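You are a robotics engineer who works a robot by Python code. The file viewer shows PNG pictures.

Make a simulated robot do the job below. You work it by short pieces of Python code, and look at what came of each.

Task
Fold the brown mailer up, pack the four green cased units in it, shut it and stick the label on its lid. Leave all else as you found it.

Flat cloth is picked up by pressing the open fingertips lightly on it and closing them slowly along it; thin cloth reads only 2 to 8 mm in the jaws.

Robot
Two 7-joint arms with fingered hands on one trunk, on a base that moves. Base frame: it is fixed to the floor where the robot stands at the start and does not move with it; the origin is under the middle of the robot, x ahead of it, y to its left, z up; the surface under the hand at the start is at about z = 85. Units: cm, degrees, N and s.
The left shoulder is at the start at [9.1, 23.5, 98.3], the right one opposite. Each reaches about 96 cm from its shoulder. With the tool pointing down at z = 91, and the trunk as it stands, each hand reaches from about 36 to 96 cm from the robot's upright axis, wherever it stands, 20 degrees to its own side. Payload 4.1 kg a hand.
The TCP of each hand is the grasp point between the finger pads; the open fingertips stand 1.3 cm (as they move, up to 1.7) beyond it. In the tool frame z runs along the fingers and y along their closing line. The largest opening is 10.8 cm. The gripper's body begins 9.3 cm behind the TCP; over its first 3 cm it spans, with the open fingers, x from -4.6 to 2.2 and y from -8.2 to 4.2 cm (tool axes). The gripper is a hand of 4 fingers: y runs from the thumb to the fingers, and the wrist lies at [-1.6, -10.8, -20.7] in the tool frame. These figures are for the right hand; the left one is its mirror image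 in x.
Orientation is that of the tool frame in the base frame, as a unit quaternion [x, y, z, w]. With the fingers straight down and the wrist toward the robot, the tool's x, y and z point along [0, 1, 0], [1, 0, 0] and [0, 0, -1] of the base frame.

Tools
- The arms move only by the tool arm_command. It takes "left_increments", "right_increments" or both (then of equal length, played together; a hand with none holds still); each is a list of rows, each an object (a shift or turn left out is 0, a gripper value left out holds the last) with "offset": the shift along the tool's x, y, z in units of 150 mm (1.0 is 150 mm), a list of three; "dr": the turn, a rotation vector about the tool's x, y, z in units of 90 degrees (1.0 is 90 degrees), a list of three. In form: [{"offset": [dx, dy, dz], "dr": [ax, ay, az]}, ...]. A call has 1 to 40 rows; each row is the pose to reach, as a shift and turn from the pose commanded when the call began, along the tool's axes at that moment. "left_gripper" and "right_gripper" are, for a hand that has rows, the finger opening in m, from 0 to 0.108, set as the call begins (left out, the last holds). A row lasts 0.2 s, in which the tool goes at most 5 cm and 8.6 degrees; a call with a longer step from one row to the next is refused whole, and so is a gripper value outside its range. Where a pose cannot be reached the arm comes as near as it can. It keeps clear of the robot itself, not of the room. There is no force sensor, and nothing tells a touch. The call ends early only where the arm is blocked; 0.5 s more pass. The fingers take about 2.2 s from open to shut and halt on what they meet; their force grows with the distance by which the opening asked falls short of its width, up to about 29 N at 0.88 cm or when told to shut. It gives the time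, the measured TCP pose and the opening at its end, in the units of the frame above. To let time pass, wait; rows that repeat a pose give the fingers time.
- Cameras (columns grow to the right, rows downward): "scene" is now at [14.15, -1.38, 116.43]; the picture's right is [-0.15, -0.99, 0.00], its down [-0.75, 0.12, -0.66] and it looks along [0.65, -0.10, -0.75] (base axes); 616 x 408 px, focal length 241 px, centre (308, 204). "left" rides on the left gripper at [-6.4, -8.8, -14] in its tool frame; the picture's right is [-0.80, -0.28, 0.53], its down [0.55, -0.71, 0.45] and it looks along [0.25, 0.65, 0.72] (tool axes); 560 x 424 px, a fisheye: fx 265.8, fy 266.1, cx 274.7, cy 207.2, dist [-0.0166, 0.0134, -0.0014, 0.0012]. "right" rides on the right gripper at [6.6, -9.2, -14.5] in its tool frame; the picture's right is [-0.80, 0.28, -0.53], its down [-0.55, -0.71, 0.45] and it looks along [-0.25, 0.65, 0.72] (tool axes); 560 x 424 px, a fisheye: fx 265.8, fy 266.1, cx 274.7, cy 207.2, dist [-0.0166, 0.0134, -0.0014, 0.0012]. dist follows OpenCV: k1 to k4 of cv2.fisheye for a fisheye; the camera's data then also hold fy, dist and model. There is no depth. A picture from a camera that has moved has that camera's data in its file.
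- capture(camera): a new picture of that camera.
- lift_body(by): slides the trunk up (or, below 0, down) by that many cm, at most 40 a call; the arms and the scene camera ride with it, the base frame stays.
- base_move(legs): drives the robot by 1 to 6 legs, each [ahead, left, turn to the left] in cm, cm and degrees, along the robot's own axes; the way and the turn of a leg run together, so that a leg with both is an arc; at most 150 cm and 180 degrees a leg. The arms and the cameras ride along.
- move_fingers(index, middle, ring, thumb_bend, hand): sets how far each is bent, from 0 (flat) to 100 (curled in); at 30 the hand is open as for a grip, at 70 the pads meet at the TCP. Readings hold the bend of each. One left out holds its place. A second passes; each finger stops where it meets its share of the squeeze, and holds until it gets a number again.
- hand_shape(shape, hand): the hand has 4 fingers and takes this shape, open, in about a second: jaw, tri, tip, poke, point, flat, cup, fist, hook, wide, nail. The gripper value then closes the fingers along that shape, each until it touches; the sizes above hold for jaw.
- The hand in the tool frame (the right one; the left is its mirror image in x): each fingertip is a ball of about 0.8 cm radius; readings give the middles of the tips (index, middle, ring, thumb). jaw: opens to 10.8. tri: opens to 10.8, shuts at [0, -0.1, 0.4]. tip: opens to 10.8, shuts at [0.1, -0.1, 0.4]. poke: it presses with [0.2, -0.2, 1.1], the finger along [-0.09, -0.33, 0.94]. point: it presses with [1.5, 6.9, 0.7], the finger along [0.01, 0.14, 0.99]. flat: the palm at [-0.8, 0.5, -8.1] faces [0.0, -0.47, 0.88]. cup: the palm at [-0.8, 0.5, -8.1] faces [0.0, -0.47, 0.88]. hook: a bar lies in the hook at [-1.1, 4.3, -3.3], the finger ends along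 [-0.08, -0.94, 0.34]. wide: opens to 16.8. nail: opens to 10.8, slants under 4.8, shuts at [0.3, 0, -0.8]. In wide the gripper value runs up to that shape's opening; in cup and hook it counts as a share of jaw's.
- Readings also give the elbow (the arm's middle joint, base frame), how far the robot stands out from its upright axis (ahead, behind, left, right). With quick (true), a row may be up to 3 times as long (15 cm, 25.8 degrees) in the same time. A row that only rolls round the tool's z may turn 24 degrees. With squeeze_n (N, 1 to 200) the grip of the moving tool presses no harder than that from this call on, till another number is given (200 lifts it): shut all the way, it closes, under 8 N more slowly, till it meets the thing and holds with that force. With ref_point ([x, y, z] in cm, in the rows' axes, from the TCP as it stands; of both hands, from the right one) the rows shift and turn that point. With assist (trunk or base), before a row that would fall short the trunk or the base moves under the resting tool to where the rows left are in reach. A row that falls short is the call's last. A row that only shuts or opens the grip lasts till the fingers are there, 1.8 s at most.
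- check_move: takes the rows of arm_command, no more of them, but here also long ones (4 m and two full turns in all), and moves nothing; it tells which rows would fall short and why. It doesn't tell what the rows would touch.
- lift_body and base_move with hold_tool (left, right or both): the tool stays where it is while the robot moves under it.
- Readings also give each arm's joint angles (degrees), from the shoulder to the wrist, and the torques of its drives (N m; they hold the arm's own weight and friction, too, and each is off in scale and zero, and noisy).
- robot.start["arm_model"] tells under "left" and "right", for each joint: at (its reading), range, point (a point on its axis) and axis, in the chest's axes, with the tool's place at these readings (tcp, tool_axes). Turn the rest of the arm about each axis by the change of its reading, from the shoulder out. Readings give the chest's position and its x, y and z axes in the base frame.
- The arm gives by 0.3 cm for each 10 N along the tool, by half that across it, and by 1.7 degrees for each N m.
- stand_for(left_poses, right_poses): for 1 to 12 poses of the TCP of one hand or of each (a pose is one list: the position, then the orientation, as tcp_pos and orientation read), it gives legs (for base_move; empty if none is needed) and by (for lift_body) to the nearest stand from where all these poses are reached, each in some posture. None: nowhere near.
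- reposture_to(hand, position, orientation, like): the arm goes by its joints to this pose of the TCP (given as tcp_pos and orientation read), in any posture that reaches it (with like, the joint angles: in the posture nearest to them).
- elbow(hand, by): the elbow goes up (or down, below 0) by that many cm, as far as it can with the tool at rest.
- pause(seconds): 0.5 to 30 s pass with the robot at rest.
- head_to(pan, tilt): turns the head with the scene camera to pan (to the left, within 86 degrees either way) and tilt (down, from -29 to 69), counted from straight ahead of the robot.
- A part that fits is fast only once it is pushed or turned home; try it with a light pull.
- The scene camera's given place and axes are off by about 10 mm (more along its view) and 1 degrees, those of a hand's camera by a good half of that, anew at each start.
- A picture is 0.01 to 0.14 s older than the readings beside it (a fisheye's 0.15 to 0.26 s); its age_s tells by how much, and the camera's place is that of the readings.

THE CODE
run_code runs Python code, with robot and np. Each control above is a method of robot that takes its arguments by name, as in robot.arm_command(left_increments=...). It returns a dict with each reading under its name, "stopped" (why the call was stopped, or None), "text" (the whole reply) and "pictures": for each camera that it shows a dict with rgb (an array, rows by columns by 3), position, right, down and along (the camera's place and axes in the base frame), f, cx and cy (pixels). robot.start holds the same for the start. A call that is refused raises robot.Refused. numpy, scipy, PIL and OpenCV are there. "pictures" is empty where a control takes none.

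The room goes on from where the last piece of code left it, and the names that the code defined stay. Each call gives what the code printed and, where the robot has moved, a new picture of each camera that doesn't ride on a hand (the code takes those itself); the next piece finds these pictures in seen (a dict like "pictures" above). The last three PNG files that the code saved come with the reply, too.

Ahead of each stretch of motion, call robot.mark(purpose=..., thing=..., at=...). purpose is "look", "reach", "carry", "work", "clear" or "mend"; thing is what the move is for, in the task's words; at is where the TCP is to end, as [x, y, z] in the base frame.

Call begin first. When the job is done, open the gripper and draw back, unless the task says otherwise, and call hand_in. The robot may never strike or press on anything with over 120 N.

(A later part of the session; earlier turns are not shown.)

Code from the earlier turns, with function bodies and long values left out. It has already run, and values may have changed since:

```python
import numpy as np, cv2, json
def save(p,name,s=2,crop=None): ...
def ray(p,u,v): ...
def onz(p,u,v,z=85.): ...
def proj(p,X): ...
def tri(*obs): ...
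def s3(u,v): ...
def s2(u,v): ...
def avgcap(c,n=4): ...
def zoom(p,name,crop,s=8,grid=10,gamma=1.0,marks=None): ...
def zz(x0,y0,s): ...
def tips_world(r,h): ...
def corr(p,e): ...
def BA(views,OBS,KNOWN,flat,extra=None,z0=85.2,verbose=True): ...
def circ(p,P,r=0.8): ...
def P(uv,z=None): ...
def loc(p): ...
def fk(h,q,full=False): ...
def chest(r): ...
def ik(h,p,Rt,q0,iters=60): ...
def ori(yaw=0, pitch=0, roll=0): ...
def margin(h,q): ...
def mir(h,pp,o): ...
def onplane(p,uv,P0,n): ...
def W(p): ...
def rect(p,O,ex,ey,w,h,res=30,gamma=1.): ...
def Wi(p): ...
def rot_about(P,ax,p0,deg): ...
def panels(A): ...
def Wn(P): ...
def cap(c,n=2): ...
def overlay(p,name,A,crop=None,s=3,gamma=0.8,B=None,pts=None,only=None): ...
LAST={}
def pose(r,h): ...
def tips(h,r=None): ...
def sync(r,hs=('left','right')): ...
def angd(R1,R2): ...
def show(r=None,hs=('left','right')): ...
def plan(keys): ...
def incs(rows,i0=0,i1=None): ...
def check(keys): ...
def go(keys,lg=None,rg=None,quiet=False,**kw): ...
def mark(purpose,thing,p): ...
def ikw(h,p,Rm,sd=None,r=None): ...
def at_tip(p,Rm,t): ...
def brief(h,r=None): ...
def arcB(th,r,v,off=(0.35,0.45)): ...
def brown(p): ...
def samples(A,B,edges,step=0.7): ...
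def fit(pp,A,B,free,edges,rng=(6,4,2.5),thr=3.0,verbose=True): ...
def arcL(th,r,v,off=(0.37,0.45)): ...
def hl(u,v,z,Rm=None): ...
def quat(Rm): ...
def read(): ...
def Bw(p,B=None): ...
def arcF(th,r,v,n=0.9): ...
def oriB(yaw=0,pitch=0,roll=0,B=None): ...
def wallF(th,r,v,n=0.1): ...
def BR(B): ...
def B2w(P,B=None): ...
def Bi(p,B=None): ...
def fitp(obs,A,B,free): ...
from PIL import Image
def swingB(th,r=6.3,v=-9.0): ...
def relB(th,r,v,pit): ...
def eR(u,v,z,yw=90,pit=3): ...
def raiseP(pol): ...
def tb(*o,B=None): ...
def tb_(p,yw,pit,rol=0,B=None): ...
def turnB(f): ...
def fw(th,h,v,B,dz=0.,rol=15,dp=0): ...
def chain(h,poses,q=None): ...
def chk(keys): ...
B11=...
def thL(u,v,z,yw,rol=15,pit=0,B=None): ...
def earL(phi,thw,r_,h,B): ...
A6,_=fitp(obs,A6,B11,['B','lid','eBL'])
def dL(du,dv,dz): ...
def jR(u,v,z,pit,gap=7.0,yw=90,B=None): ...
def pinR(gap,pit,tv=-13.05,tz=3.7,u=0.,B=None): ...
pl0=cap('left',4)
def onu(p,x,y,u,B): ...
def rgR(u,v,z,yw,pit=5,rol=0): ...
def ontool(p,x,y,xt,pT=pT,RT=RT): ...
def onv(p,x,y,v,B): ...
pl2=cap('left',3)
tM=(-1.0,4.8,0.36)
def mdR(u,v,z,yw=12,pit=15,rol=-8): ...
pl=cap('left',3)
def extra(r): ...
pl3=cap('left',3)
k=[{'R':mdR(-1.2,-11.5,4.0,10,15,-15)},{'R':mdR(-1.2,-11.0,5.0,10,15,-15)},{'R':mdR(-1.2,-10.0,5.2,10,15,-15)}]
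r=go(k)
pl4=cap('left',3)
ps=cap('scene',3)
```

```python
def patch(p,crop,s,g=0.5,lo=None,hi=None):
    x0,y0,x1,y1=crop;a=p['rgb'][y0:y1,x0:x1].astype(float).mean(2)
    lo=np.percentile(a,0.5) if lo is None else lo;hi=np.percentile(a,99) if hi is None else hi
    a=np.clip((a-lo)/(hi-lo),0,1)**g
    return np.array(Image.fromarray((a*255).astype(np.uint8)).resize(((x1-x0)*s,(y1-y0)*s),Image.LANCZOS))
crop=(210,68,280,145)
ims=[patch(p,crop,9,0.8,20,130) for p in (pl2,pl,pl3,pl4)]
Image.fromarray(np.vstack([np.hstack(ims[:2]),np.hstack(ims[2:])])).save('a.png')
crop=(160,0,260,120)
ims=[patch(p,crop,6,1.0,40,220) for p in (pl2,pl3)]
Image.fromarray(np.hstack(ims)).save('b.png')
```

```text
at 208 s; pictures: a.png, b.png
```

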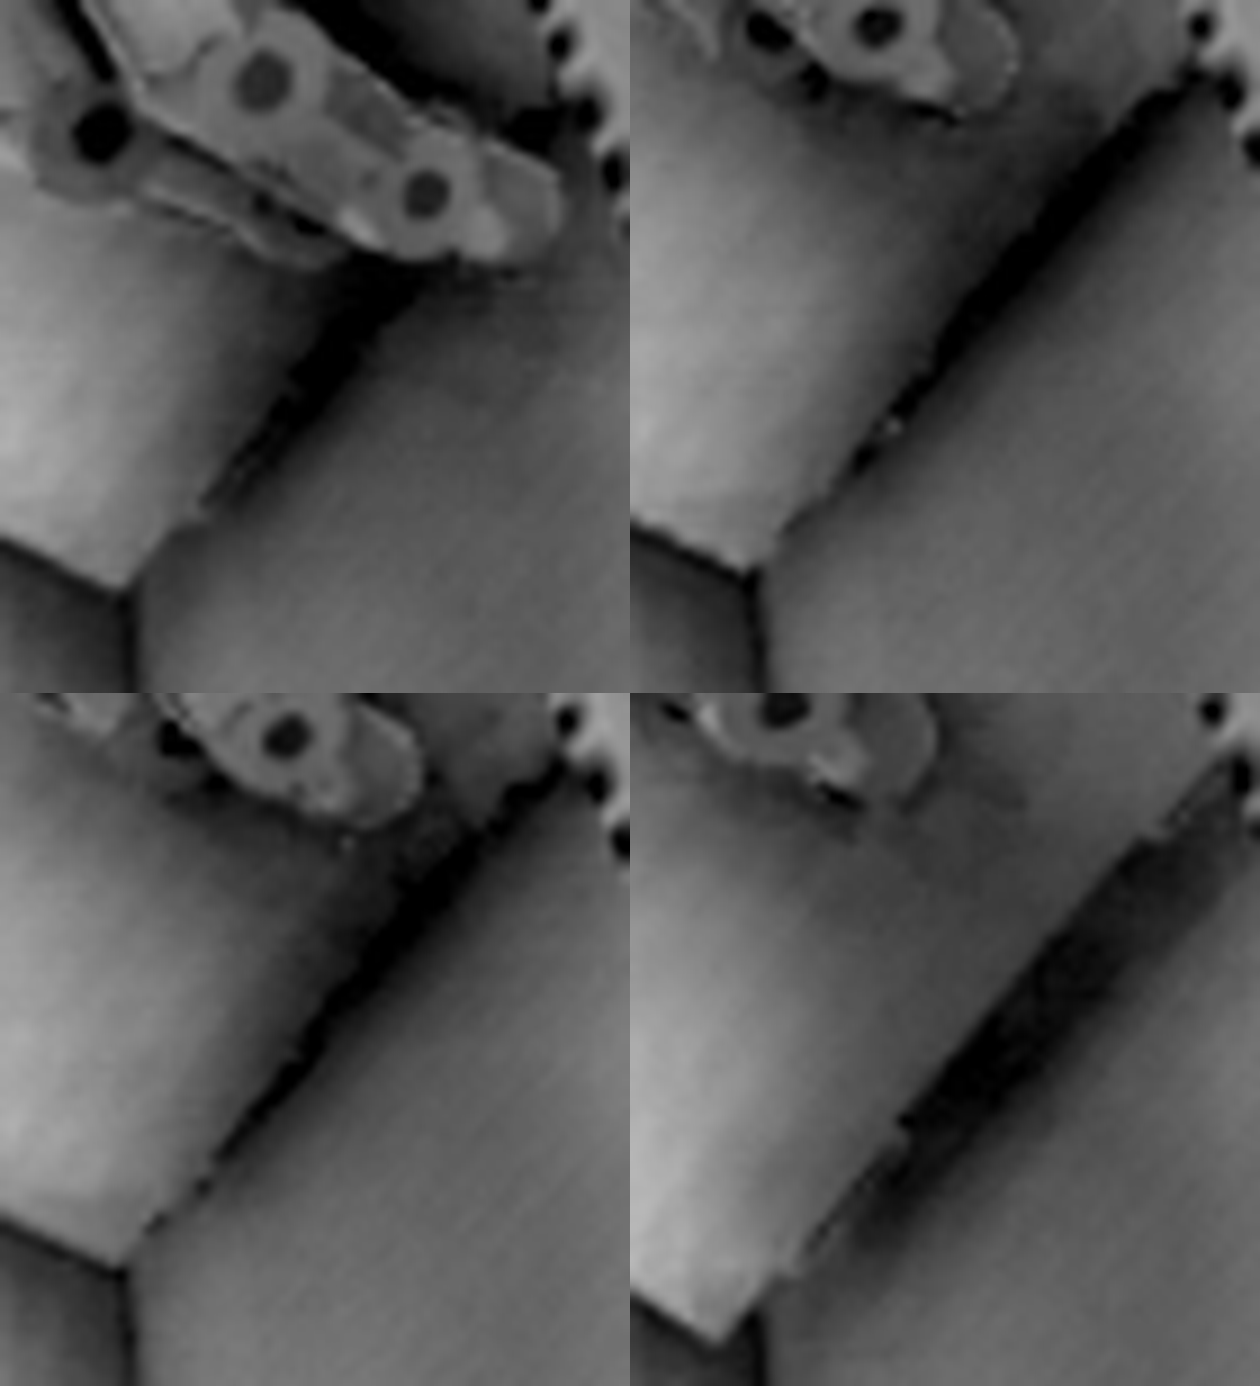

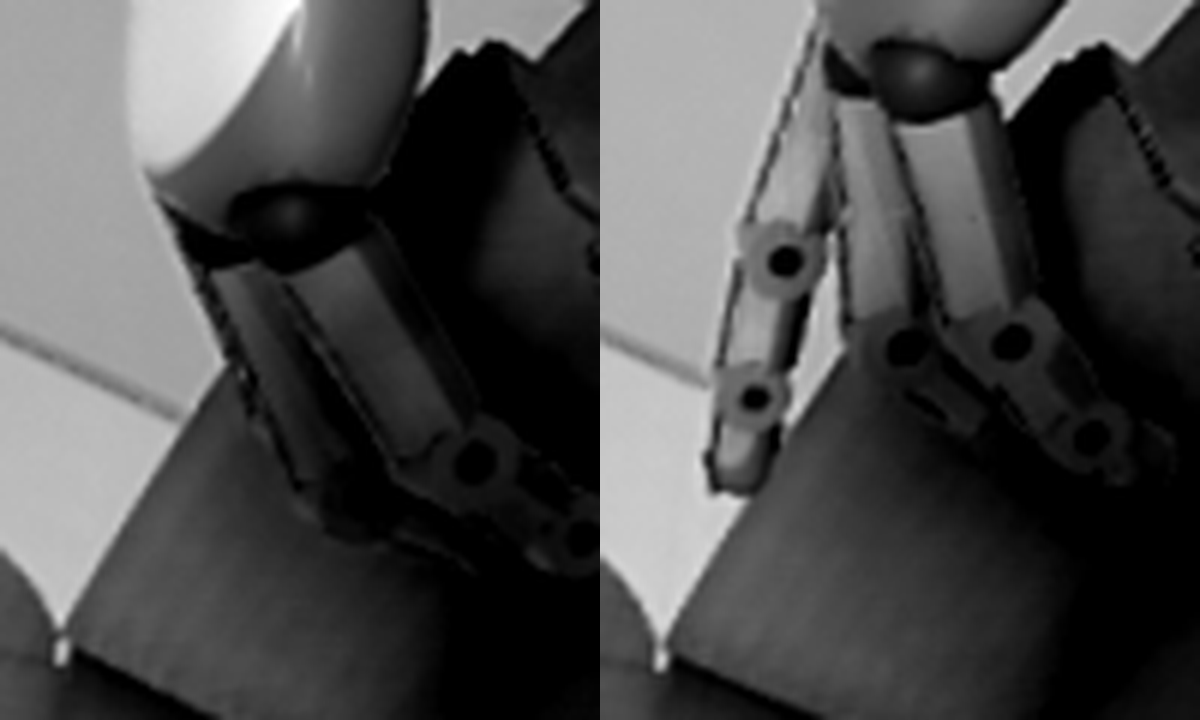

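```python
import inspect
ps=cap('scene',1); pl=cap('left',1); pr=cap('right',1)
zoom(ps,'a.png',(150,100,470,360),3)
zoom(pl,'b.png',(0,0,560,424),2)
zoom(pr,'c.png',(0,0,560,424),2)
```

```text
at 208 s; pictures: a.png, b.png, c.png
```

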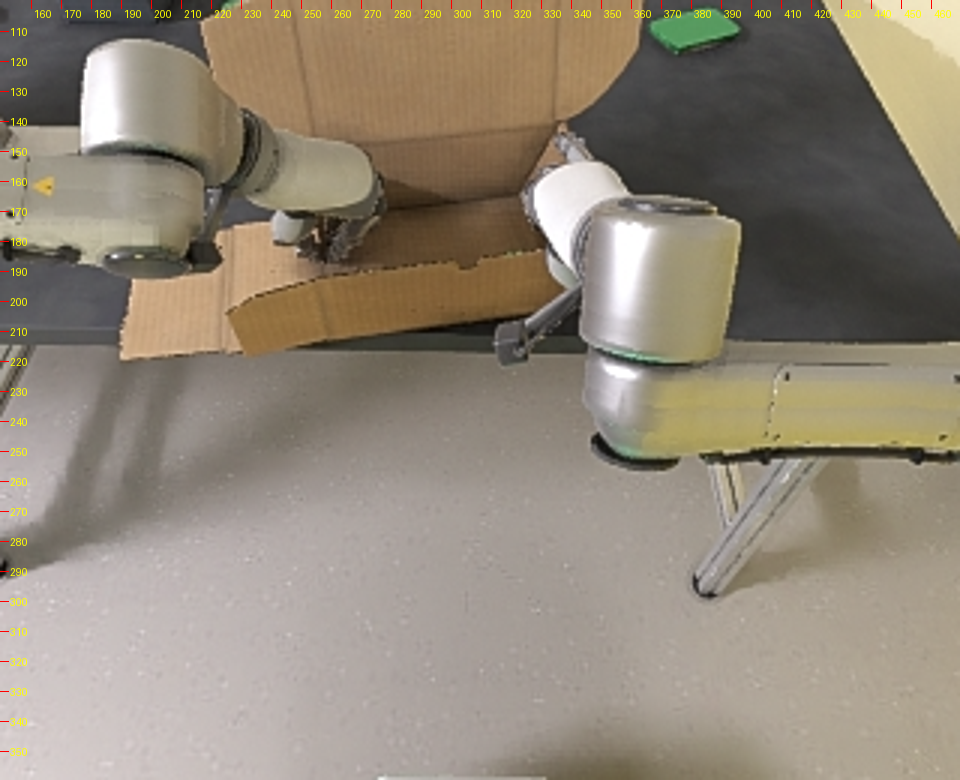

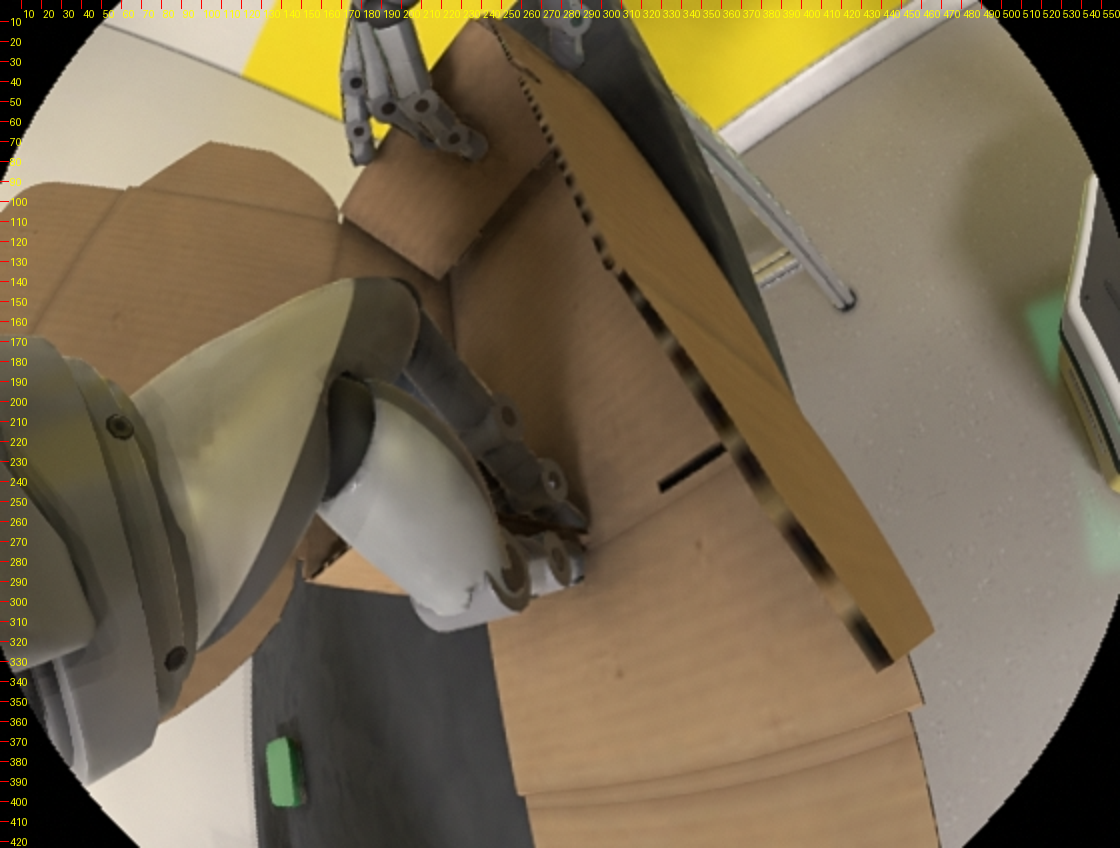

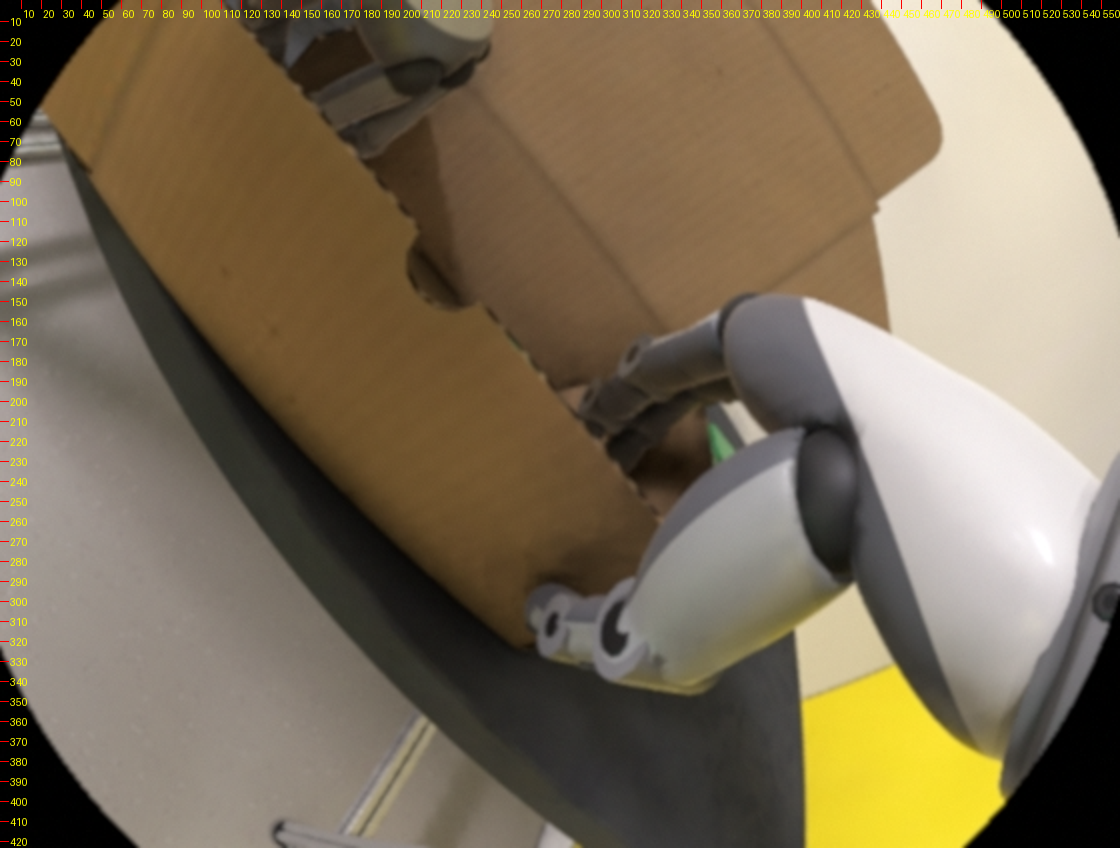

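```python
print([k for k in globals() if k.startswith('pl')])
c=(200,60,290,160)
ims=[patch(p,c,8,0.6) for p in (pl3,pl4)]
Image.fromarray(np.hstack(ims)).save('a.png')
print(LAST['r']['text'])
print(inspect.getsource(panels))
print(A6,B11)
```

```text
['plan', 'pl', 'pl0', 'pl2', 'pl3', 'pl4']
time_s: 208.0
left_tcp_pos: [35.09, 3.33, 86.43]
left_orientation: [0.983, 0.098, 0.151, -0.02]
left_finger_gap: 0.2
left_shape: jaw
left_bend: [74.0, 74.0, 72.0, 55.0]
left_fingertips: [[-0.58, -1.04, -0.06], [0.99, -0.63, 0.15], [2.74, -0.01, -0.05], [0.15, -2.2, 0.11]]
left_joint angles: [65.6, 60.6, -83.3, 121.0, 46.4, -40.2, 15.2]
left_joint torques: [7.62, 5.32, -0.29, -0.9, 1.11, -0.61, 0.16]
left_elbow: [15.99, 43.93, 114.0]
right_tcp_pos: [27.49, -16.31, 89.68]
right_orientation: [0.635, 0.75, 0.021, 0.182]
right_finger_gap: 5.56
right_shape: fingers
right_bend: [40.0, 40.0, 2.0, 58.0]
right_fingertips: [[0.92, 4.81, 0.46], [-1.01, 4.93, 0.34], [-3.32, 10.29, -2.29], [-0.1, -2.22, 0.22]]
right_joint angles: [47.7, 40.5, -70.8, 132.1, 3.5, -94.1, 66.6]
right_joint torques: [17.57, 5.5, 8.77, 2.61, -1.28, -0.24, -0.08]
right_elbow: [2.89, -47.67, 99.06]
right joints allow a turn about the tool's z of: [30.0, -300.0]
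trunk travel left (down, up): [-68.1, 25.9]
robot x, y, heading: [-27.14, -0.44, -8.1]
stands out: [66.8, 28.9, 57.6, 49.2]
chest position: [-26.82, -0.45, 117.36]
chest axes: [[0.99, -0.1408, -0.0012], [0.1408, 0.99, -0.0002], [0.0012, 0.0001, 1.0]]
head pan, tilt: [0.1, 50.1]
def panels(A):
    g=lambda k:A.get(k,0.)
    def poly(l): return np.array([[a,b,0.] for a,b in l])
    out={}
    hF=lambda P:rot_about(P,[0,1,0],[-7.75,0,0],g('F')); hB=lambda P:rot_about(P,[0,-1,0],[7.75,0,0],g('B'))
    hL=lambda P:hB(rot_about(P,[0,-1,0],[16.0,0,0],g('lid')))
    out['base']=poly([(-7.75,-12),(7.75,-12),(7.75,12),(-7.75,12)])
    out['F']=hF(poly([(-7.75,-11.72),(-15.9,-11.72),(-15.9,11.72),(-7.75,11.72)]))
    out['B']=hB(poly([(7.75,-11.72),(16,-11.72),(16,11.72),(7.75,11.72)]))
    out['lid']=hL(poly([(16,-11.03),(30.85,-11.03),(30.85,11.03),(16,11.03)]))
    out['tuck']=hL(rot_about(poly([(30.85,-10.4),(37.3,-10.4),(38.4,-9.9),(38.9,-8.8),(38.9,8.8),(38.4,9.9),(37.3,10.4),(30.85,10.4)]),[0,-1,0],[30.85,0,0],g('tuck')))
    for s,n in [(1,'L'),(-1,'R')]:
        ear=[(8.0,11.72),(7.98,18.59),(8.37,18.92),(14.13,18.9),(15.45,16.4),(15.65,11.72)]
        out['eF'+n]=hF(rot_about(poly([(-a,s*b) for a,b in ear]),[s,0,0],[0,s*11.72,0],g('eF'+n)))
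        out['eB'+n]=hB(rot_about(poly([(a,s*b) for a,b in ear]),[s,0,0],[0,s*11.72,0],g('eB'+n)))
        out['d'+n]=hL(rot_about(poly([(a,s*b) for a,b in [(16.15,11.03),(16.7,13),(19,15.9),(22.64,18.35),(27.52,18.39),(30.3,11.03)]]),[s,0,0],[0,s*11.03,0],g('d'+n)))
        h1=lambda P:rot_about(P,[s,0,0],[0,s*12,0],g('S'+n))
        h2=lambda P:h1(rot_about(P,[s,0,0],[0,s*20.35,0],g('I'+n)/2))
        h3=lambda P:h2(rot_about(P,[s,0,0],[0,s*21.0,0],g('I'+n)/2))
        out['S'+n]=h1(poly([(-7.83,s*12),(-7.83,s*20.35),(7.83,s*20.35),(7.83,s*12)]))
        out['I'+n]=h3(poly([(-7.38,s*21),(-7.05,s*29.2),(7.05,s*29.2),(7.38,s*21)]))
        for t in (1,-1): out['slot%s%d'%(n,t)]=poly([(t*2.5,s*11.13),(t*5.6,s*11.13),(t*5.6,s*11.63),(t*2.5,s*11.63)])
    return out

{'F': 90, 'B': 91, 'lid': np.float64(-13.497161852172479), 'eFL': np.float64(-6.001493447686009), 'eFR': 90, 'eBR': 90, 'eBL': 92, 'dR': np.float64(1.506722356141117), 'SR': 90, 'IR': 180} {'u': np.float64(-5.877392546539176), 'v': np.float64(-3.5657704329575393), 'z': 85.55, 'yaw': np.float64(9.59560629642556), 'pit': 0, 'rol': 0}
at 208 s; pictures: a.png
```

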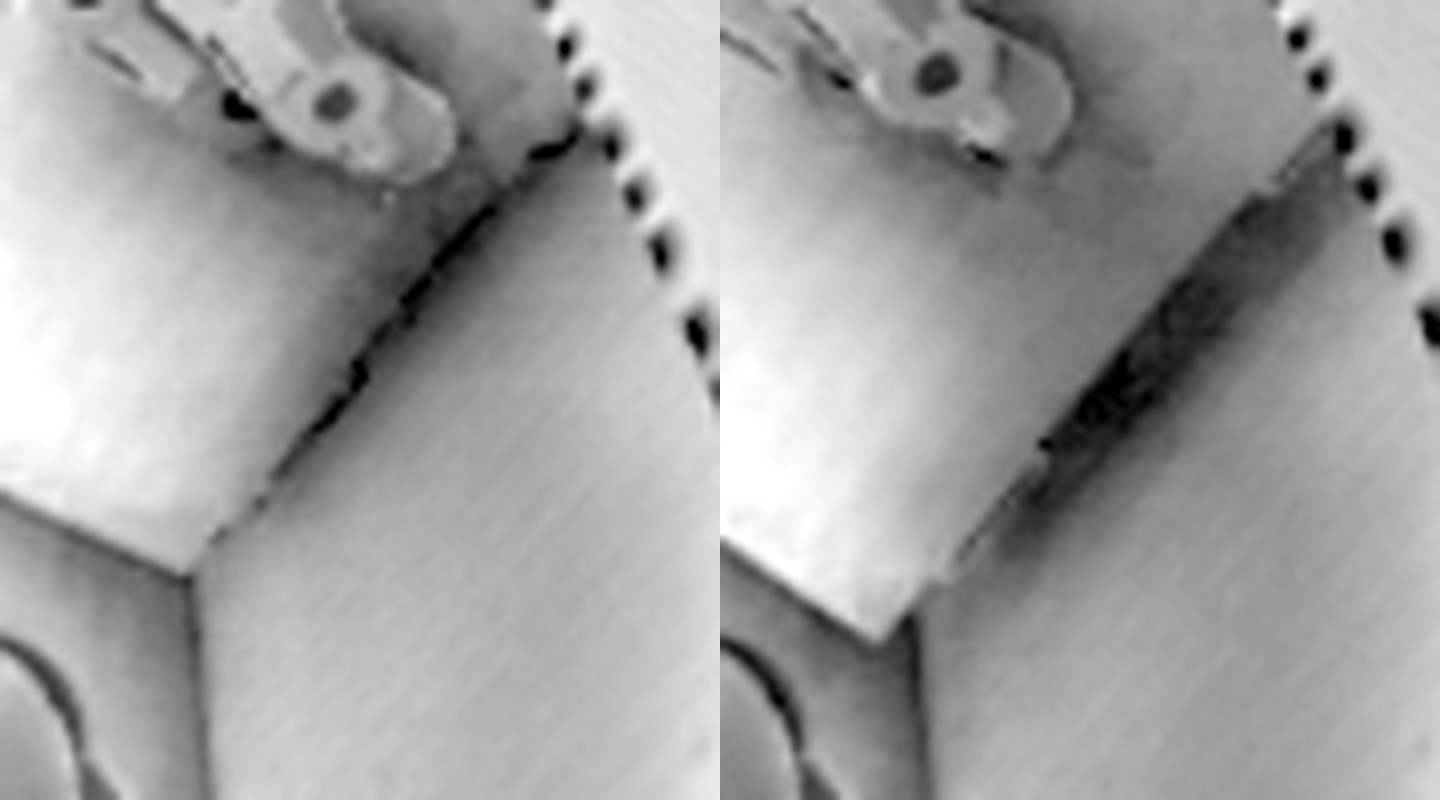

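```python
c=(205,70,280,140)
ims=[patch(p,c,9,0.7,lo=10,hi=130) for p in (pl0,pl2,pl3,pl4)]
Image.fromarray(np.vstack([np.hstack(ims[:2]),np.hstack(ims[2:])])).save('a.png')
for p in (pl0,pl2,pl3,pl4): print(Bi(Wi(p['position']),B11))
overlay(pl3,'b.png',A6,c,14,B=B11)
```

```text
[-10.88  18.15  13.38]
[-10.8   17.93  13.49]
[-10.81  17.96  13.45]
[-10.79  17.93  13.48]
at 208 s; pictures: a.png, b.png
```

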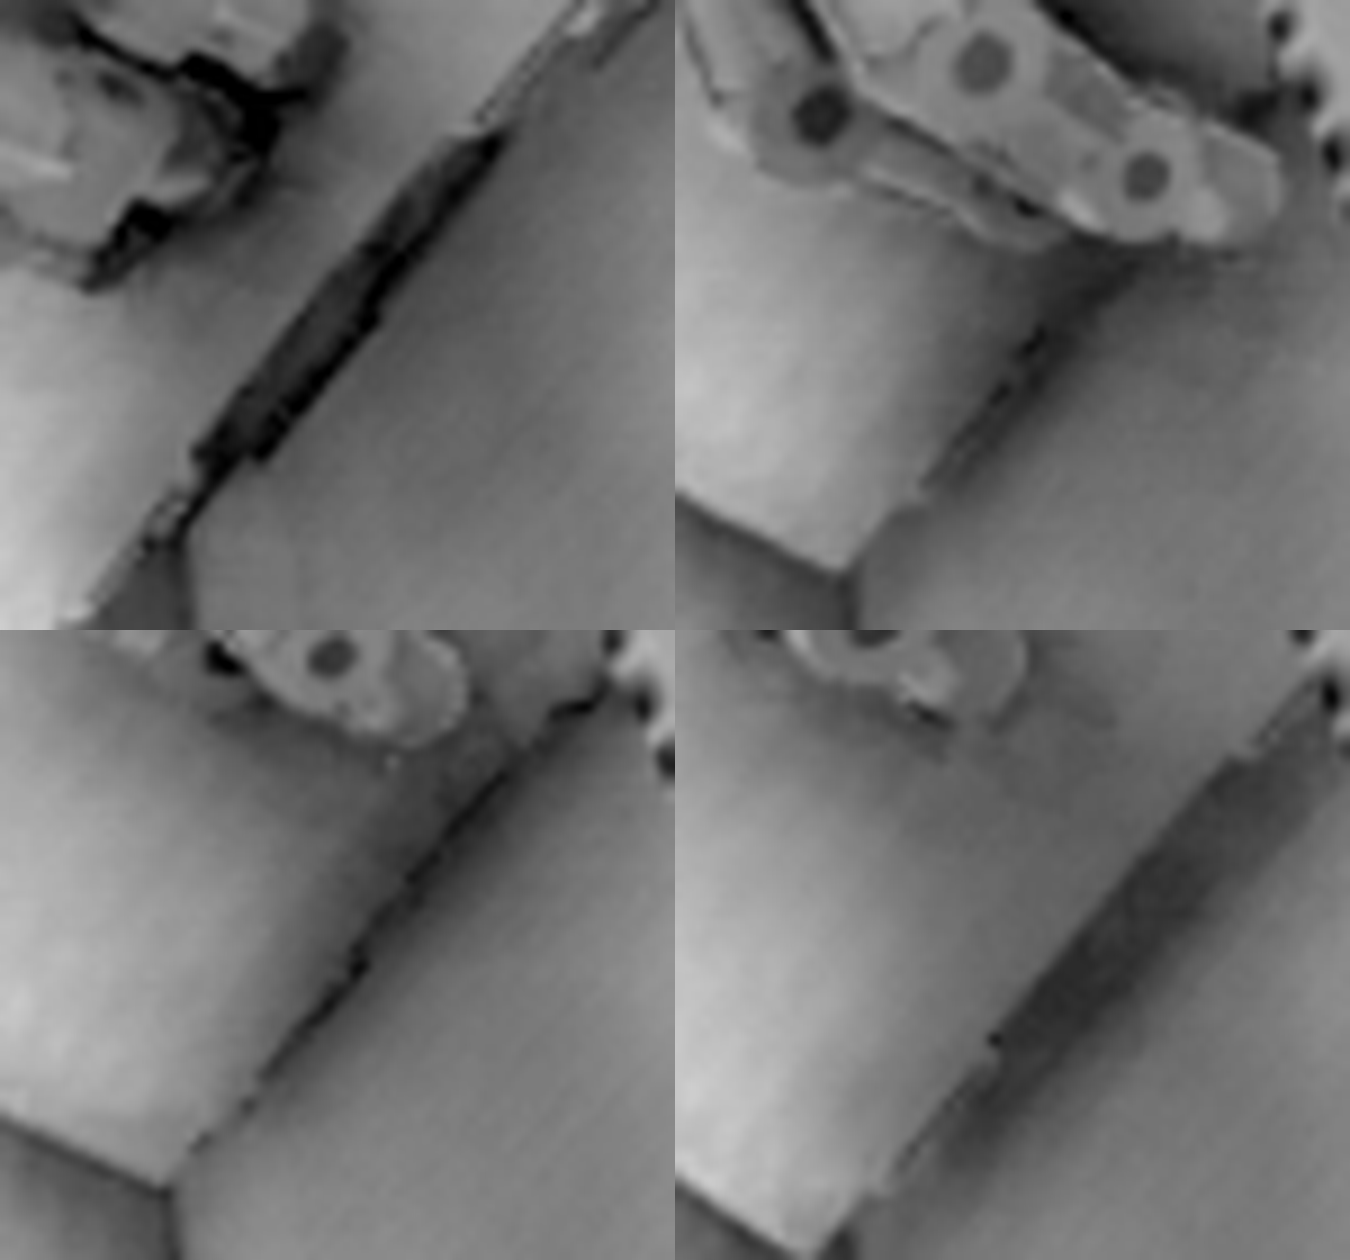

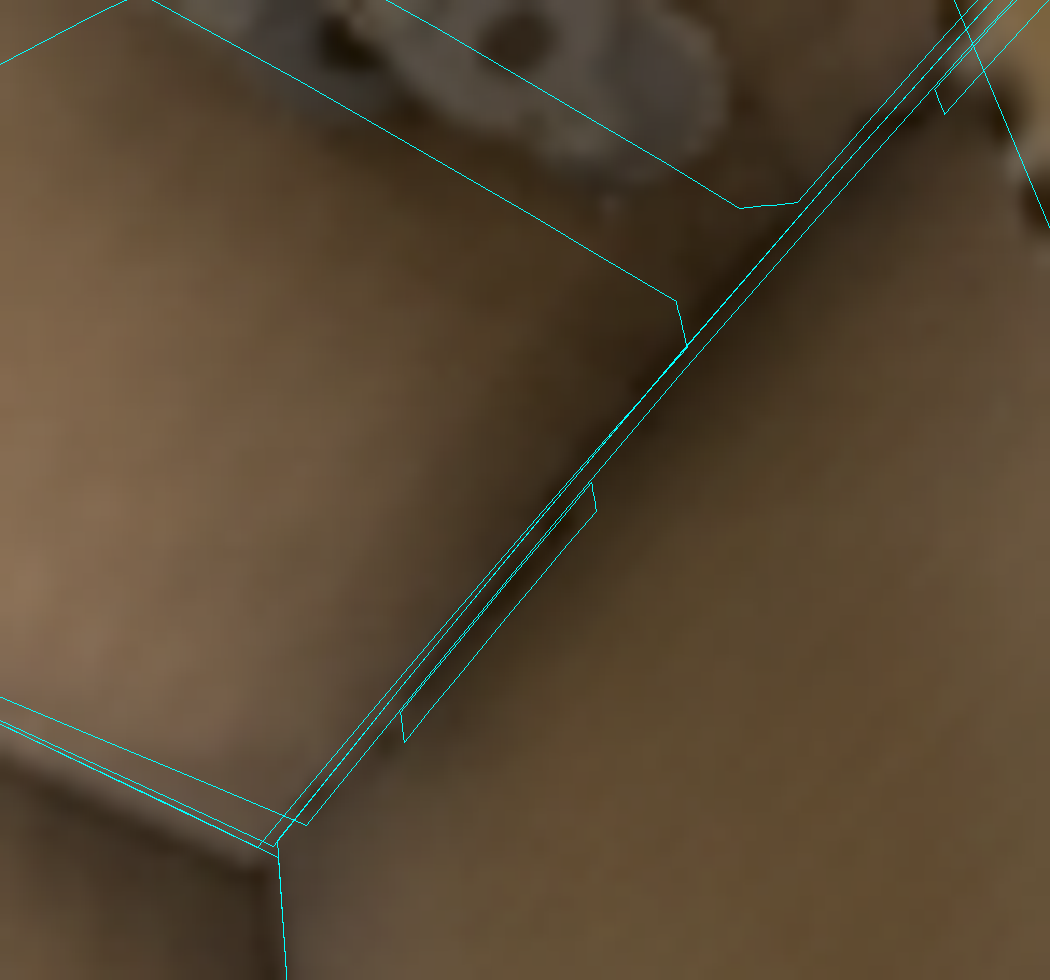

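```python
c=(150,30,230,130)
ims=[patch(p,c,9,0.8,lo=10,hi=200) for p in (pl3,pl4)]
Image.fromarray(np.hstack(ims)).save('a.png')
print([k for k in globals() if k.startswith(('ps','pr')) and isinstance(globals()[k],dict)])
print(Bi(tips('right'),B11))
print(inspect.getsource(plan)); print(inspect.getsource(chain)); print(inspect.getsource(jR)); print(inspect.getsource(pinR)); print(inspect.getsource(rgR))
```

```text
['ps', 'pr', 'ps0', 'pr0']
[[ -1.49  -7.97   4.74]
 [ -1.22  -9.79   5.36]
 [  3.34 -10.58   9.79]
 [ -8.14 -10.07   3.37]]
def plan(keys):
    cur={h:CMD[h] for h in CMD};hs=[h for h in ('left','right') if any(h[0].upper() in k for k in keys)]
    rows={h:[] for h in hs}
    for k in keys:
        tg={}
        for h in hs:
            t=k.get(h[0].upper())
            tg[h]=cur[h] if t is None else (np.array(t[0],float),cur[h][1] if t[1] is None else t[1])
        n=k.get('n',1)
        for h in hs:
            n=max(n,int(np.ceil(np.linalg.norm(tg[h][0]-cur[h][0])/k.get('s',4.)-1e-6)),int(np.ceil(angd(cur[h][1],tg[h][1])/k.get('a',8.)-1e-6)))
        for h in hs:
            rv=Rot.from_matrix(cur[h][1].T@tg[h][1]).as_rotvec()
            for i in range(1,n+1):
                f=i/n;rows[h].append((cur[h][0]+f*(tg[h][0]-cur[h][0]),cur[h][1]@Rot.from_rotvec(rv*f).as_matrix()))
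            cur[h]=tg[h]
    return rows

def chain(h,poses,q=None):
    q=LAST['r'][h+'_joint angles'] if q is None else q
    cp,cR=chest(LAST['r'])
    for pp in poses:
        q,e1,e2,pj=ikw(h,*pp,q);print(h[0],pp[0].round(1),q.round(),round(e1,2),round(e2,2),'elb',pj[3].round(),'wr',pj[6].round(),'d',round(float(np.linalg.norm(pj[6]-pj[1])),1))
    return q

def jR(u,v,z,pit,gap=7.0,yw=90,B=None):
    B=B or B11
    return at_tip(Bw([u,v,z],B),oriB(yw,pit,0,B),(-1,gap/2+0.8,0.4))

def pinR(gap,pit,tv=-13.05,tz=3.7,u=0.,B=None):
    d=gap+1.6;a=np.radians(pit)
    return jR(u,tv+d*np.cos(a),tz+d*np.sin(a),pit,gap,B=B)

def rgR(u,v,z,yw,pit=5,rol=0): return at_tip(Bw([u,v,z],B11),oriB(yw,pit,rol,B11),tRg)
at 208 s; pictures: a.png
```

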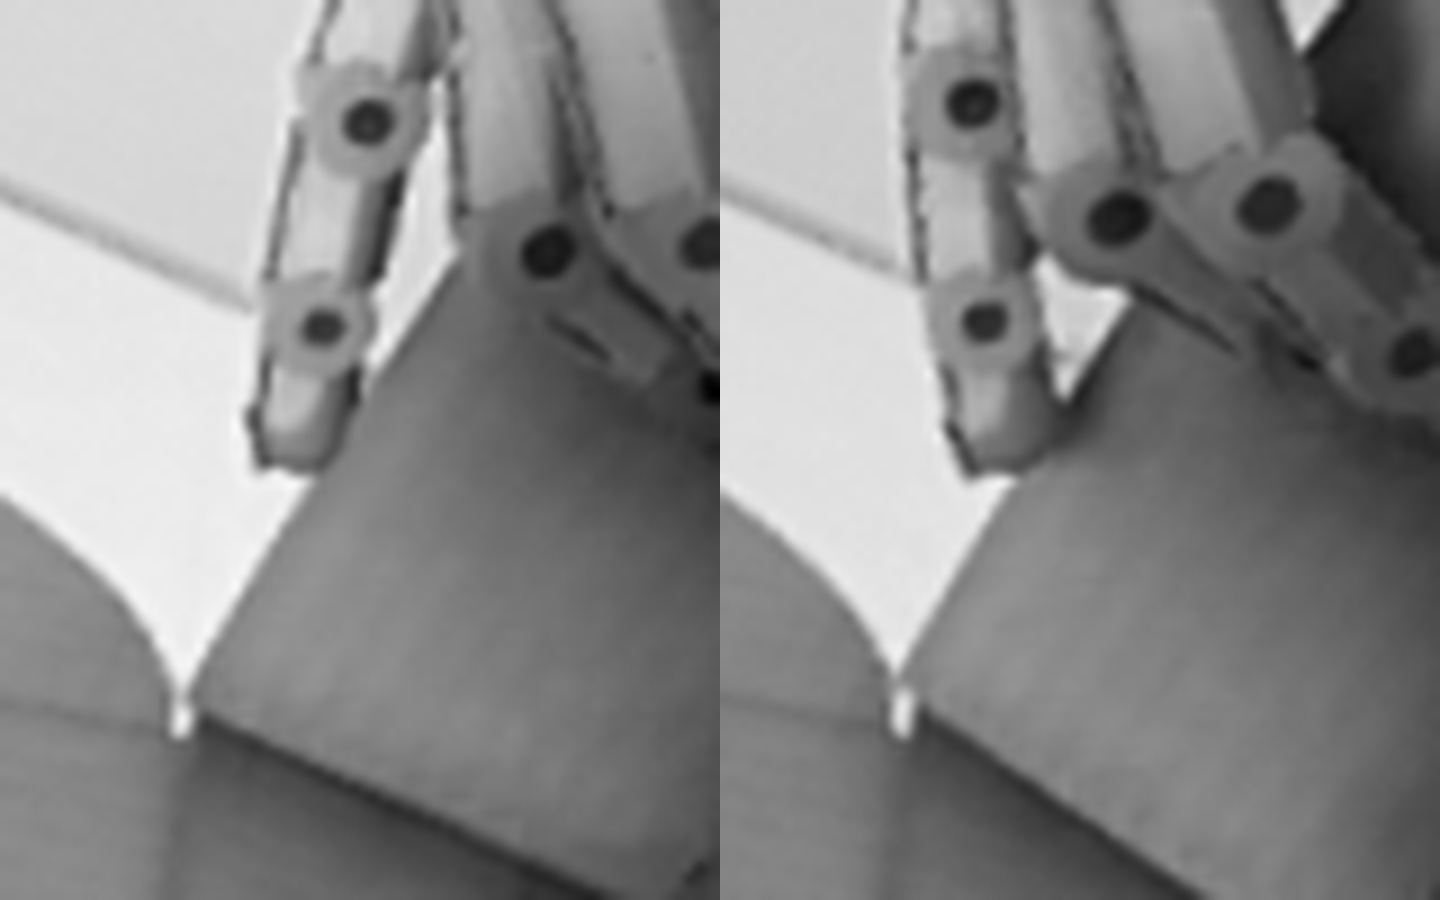

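```python
ft=np.array(LAST['r']['right_fingertips']);print(tM)
for yw,pit,rol in [(10,15,-15),(14,10,-20),(16,10,-18),(18,10,-15),(14,5,-22),(12,8,-25),(20,8,-12)]:
    P=mdR(-1.2,-11.7,4.6,yw,pit,rol)
    T=Bi(P[0]+ft@P[1].T,B11)
    print((yw,pit,rol),'ring',T[2].round(2),'thumb',T[3].round(2),'idx',T[0].round(2),chk([{'R':P}]))
    chain('right',[P])
print(robot.start['arm_model']['right'] if 0 else [j['range'] for j in robot.start['arm_model']['right']['joints']] if isinstance(robot.start['arm_model']['right'],dict) and 'joints' in robot.start['arm_model']['right'] else robot.start['arm_model']['right'])
```

```text
(-1.0, 4.8, 0.36)
(10, 15, -15) ring [  3.49 -12.45   9.07] thumb [ -8.01 -11.98   2.69] idx [-1.36 -9.87  4.03] OK
r [ -9.9 -15.9  89. ] [ 46.  43. -70. 131.   4. -90.  66.] 0.0 0.0 elb [-32. -50.  99.] wr [-22. -17. 103.] d 41.6
(14, 10, -20) ring [  3.8  -11.77   8.79] thumb [ -8.09 -12.5    3.21] idx [-1.49 -9.95  3.86] OK
r [ -9.9 -16.2  89.3] [ 55.  46. -77. 132.  11. -91.  67.] 0.0 0.0 elb [-29. -50. 104.] wr [-21. -17. 104.] d 42.0
(16, 10, -18) ring [  3.84 -11.7    8.74] thumb [ -8.07 -12.73   3.24] idx [-1.57 -9.94  3.92] OK
r [ -9.8 -16.4  89.3] [ 53.  48. -75. 132.  12. -87.  65.] 0.0 0.0 elb [-30. -52. 104.] wr [-21. -18. 104.] d 41.9
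(18, 10, -15) ring [  3.9  -11.68   8.67] thumb [ -8.04 -12.97   3.28] idx [-1.66 -9.93  4.02] OK
r [ -9.8 -16.6  89.4] [ 52.  50. -72. 133.  14. -82.  63.] 0.0 0.0 elb [-31. -53. 104.] wr [-20. -19. 104.] d 41.9
(14, 5, -22) ring [  4.11 -11.57   8.39] thumb [ -8.18 -12.53   3.78] idx [-1.54 -9.99  3.79] OK
r [ -9.9 -16.2  89.7] [ 65.  47. -84. 132.  20. -91.  71.] 0.0 0.0 elb [-26. -49. 110.] wr [-20. -16. 105.] d 42.7
(12, 8, -25) ring [  3.86 -11.63   8.71] thumb [ -8.15 -12.28   3.37] idx [ -1.42 -10.01   3.71] OK
r [ -9.9 -16.1  89.4] [ 62.  44. -84. 131.  14. -97.  71.] 0.0 0.0 elb [-26. -48. 107.] wr [-21. -15. 104.] d 42.5
(20, 8, -12) ring [  4.09 -11.6    8.41] thumb [ -8.04 -13.22   3.57] idx [-1.76 -9.93  4.11] OK
r [ -9.8 -16.7  89.6] [ 53.  52. -71. 133.  20. -77.  62.] 0.0 0.0 elb [-31. -54. 106.] wr [-19. -20. 105.] d 42.3
{'at': [80.54, 76.12, -28.61, 101.86, -97.21, 104.38, -139.03], 'range': [[-66.0, 170.0], [-23.0, 147.0], [-147.0, 147.0], [2.0, 144.0], [-164.0, 164.0], [-115.0, 115.0], [-172.0, 172.0]], 'point': [[6.63, -16.54, 0.06], [8.77, -23.36, 1.81], [14.6, -33.05, 3.81], [29.95, -54.16, 10.66], [36.42, -49.75, 18.42], [42.68, -30.56, 30.22], [46.02, -30.56, 25.85]], 'axis': [[-0.0011, -0.9553, 0.2958], [-0.1607, -0.2917, -0.9429], [0.5084, -0.8433, 0.1743], [-0.6657, -0.2565, 0.7007], [0.4301, 0.6355, 0.6412], [-0.5214, 0.7547, -0.3981], [0.607, 0.0001, -0.7947]], 'slides': [False, False, False, False, False, False, False], 'tcp': [53.63, -28.94, 9.6], 'tool_axes': [[-0.0004, 1.0, -0.0002], [1.0, 0.0004, 0.0065], [0.0065, -0.0002, -1.0]]}
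at 208 s; pictures: scene
```

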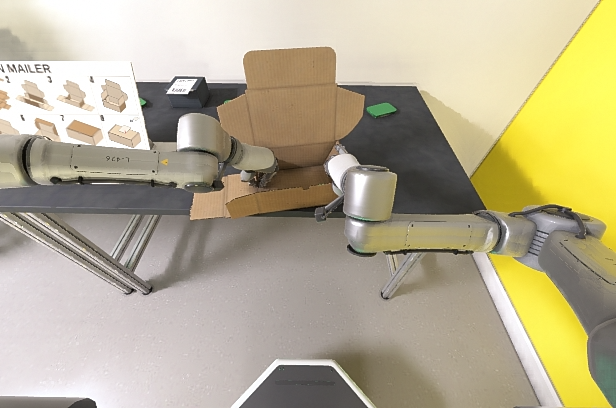

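```python
P=mdR(-1.2,-11.7,5.3,12,8,-25)
mark('work','brown mailer: right inner wall',P[0])
k=[{'R':P,'s':1.0,'a':4}]
print(chk(k))
r=go(k,quiet=True);brief('right');print(Bi(tips('right'),B11).round(2),r['right_bend'])
pl5=cap('left',1);ps=cap('scene',1)
Image.fromarray(np.hstack([patch(pl5,(150,30,290,150),6,0.7,lo=10,hi=200),patch(ps,(310,120,370,180),12,0.8)])).save('a.png')
```

```text
OK
right err [-0.12  0.35  0.  ] ang 0.56 idx [ -5.76 -13.28  89.95] th [-11.98 -16.7   89.63] ft [0.92, 4.81, 0.46] [-0.1, -2.22, 0.22] tq [19.16, 9.18, 10.39, 1.2, -2.12, -1.92, -0.13]
[[ -1.5   -9.6    4.4 ]
 [ -1.16 -10.96   5.15]
 [  3.97 -11.18   9.61]
 [ -8.21 -11.93   4.08]] [40.0, 38.0, 1.0, 57.0]
at 209 s; pictures: scene, a.png
```

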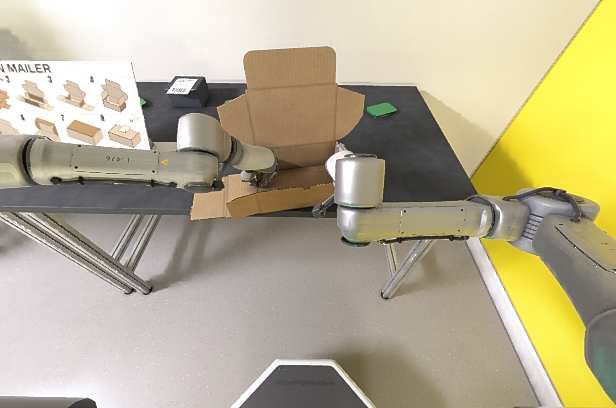

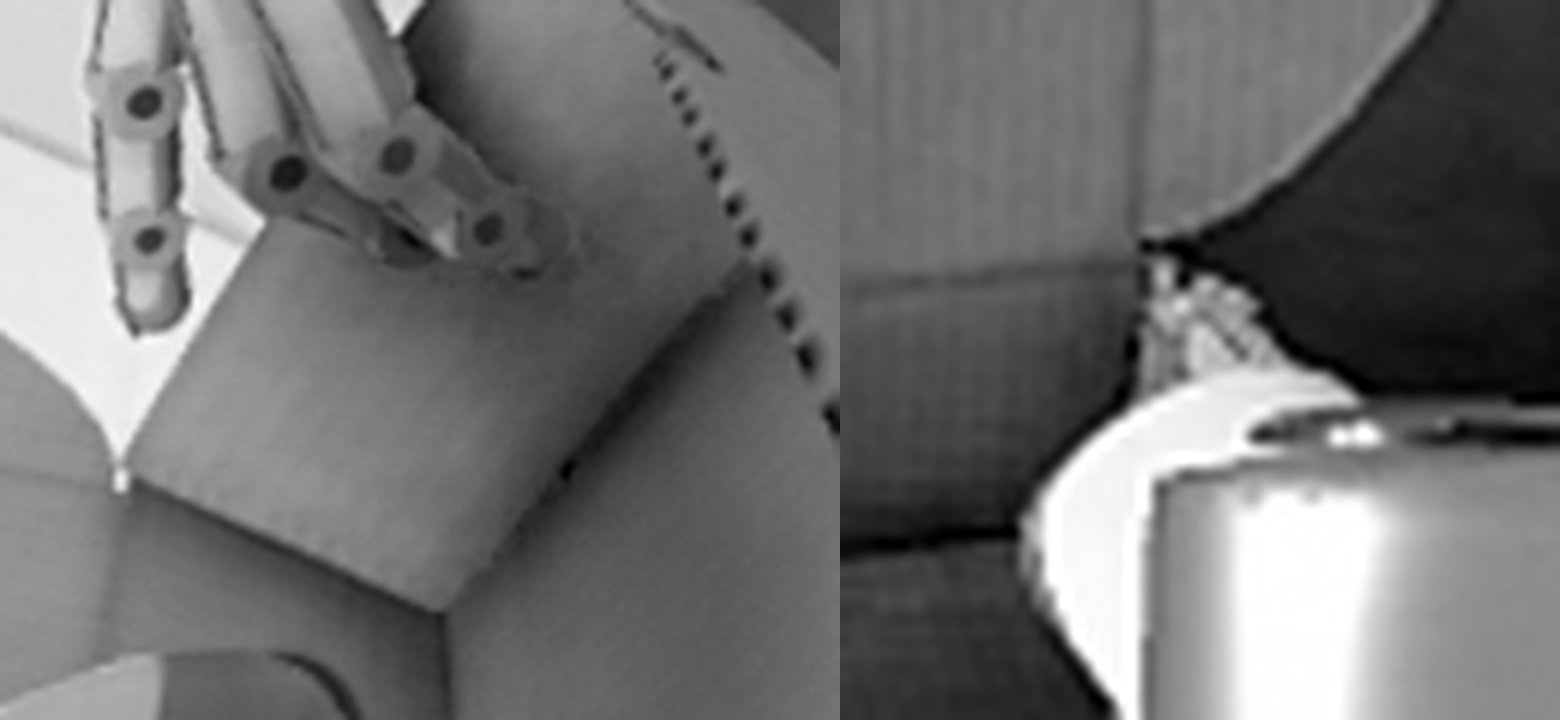

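```python
P1=mdR(-1.2,-11.7,5.1,7,8,-23);P2=mdR(-1.2,-11.7,2.9,7,8,-23)
k=[{'R':P1,'s':1.0,'a':4},{'R':P2,'s':0.8}]
print(chk(k))
r=go(k,quiet=True);brief('right');print(Bi(tips('right'),B11).round(2),r['right_bend'],extra(r))
pl6=cap('left',1);ps=cap('scene',1)
Image.fromarray(np.hstack([patch(pl6,(150,30,290,150),6,0.7,lo=10,hi=200),patch(ps,(310,120,370,180),12,0.8)])).save('a.png')
c=(205,70,280,140)
Image.fromarray(np.hstack([patch(p,c,9,0.7,lo=10,hi=130) for p in (pl3,pl6)])).save('b.png')
```

```text
OK
right err [0.07 0.24 0.6 ] ang 1.88 idx [ -5.45 -13.3   88.34] th [-11.9  -16.22  87.79] ft [0.92, 4.81, 0.46] [-0.1, -2.22, 0.22] tq [12.91, 8.55, 6.19, -0.59, 0.54, -1.89, 0.03]
[[ -1.2   -9.67   2.79]
 [ -0.85 -11.14   3.6 ]
 [  4.18 -11.58   8.41]
 [ -8.05 -11.47   2.24]] [40.0, 39.0, 0.0, 58.0] []
at 211 s; pictures: scene, a.png, b.png
```

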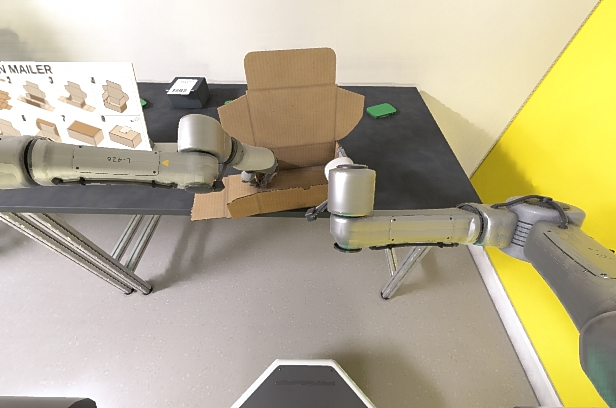

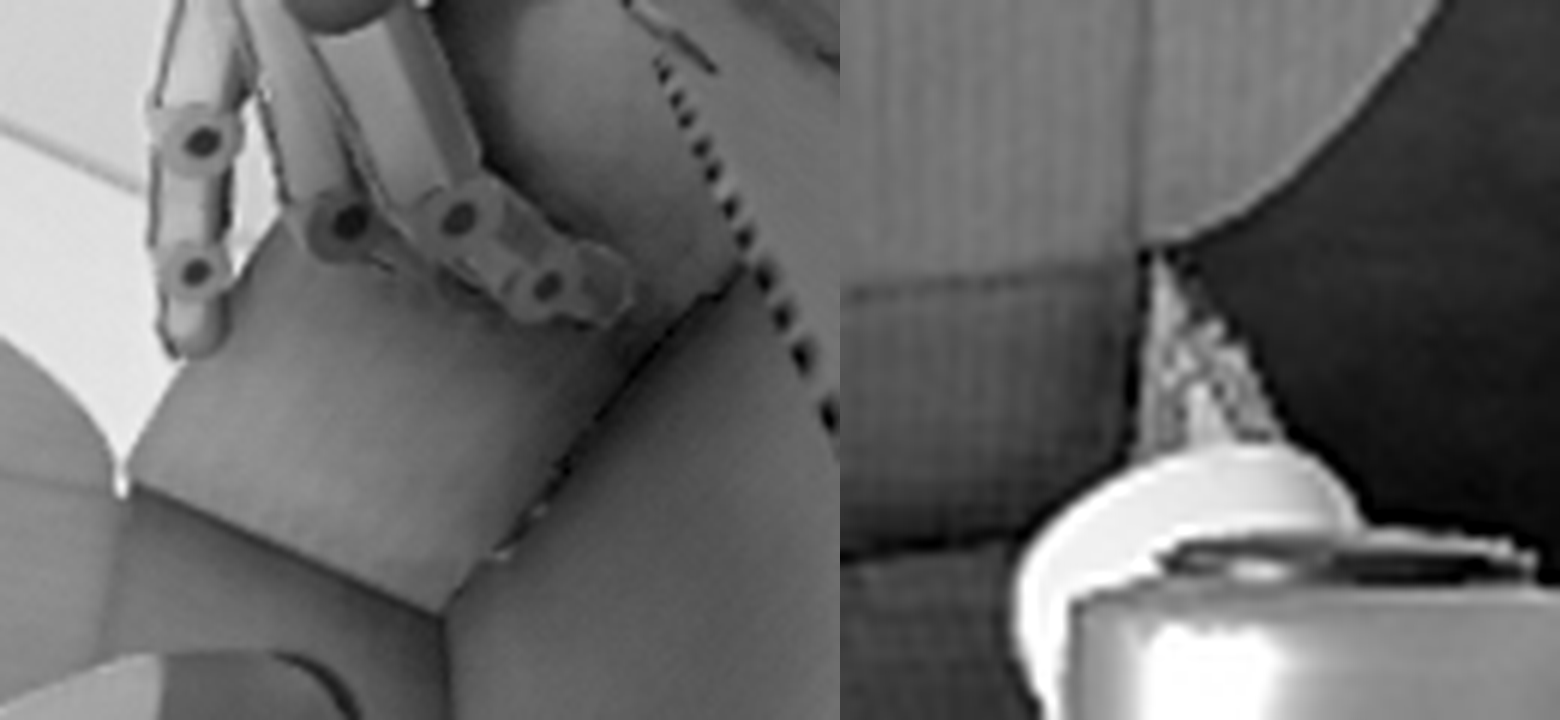

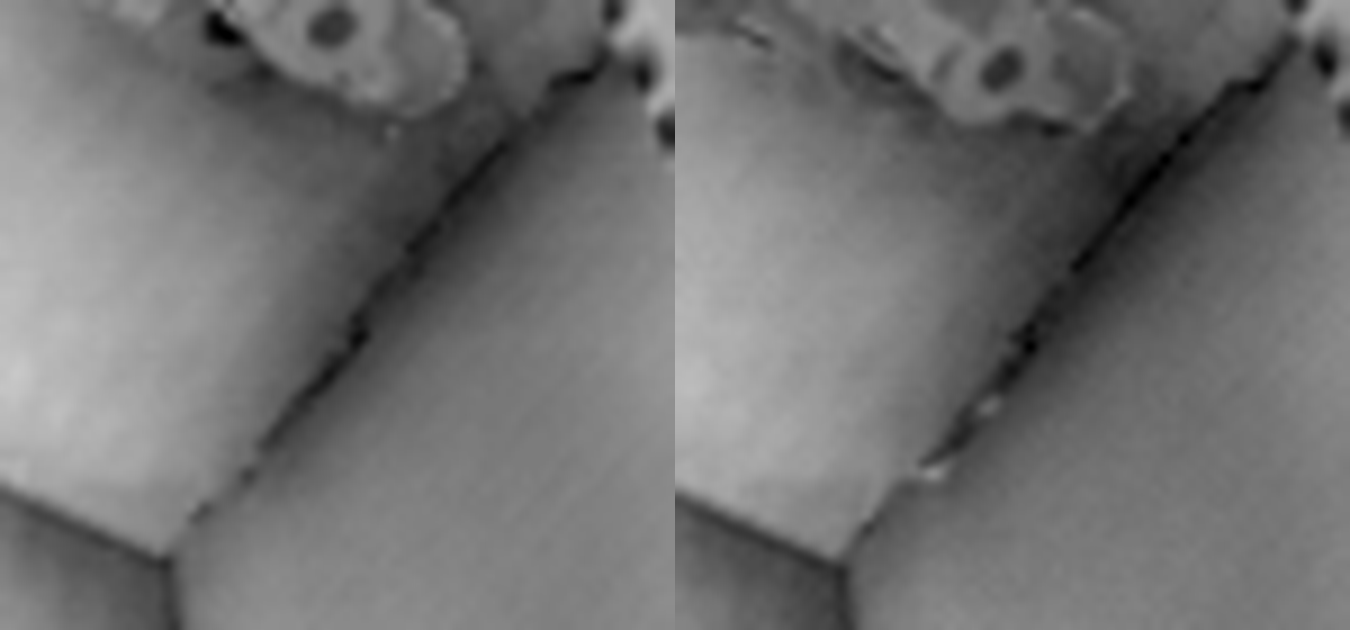

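```python
pl7=cap('left',8)
print(LAST['r']['right_fingertips'])
pts=list(tips('right'))+[Bw([u,-11.8,8.35],B11) for u in (-1,1,3,5,7.7)]+[Bw([u,-11.6,0],B11) for u in (-1,1,3,5,7.4)]
overlay(pl7,'a.png',None,(150,30,290,150),8,pts=np.array(pts))
c=(215,70,280,135)
Image.fromarray(patch(pl7,c,16,0.7,lo=10,hi=110)).save('b.png')
```

```text
[[0.92, 4.81, 0.46], [-0.77, 5.08, 0.35], [-3.38, 10.73, -2.79], [-0.1, -2.22, 0.22]]
at 211 s; pictures: a.png, b.png
```

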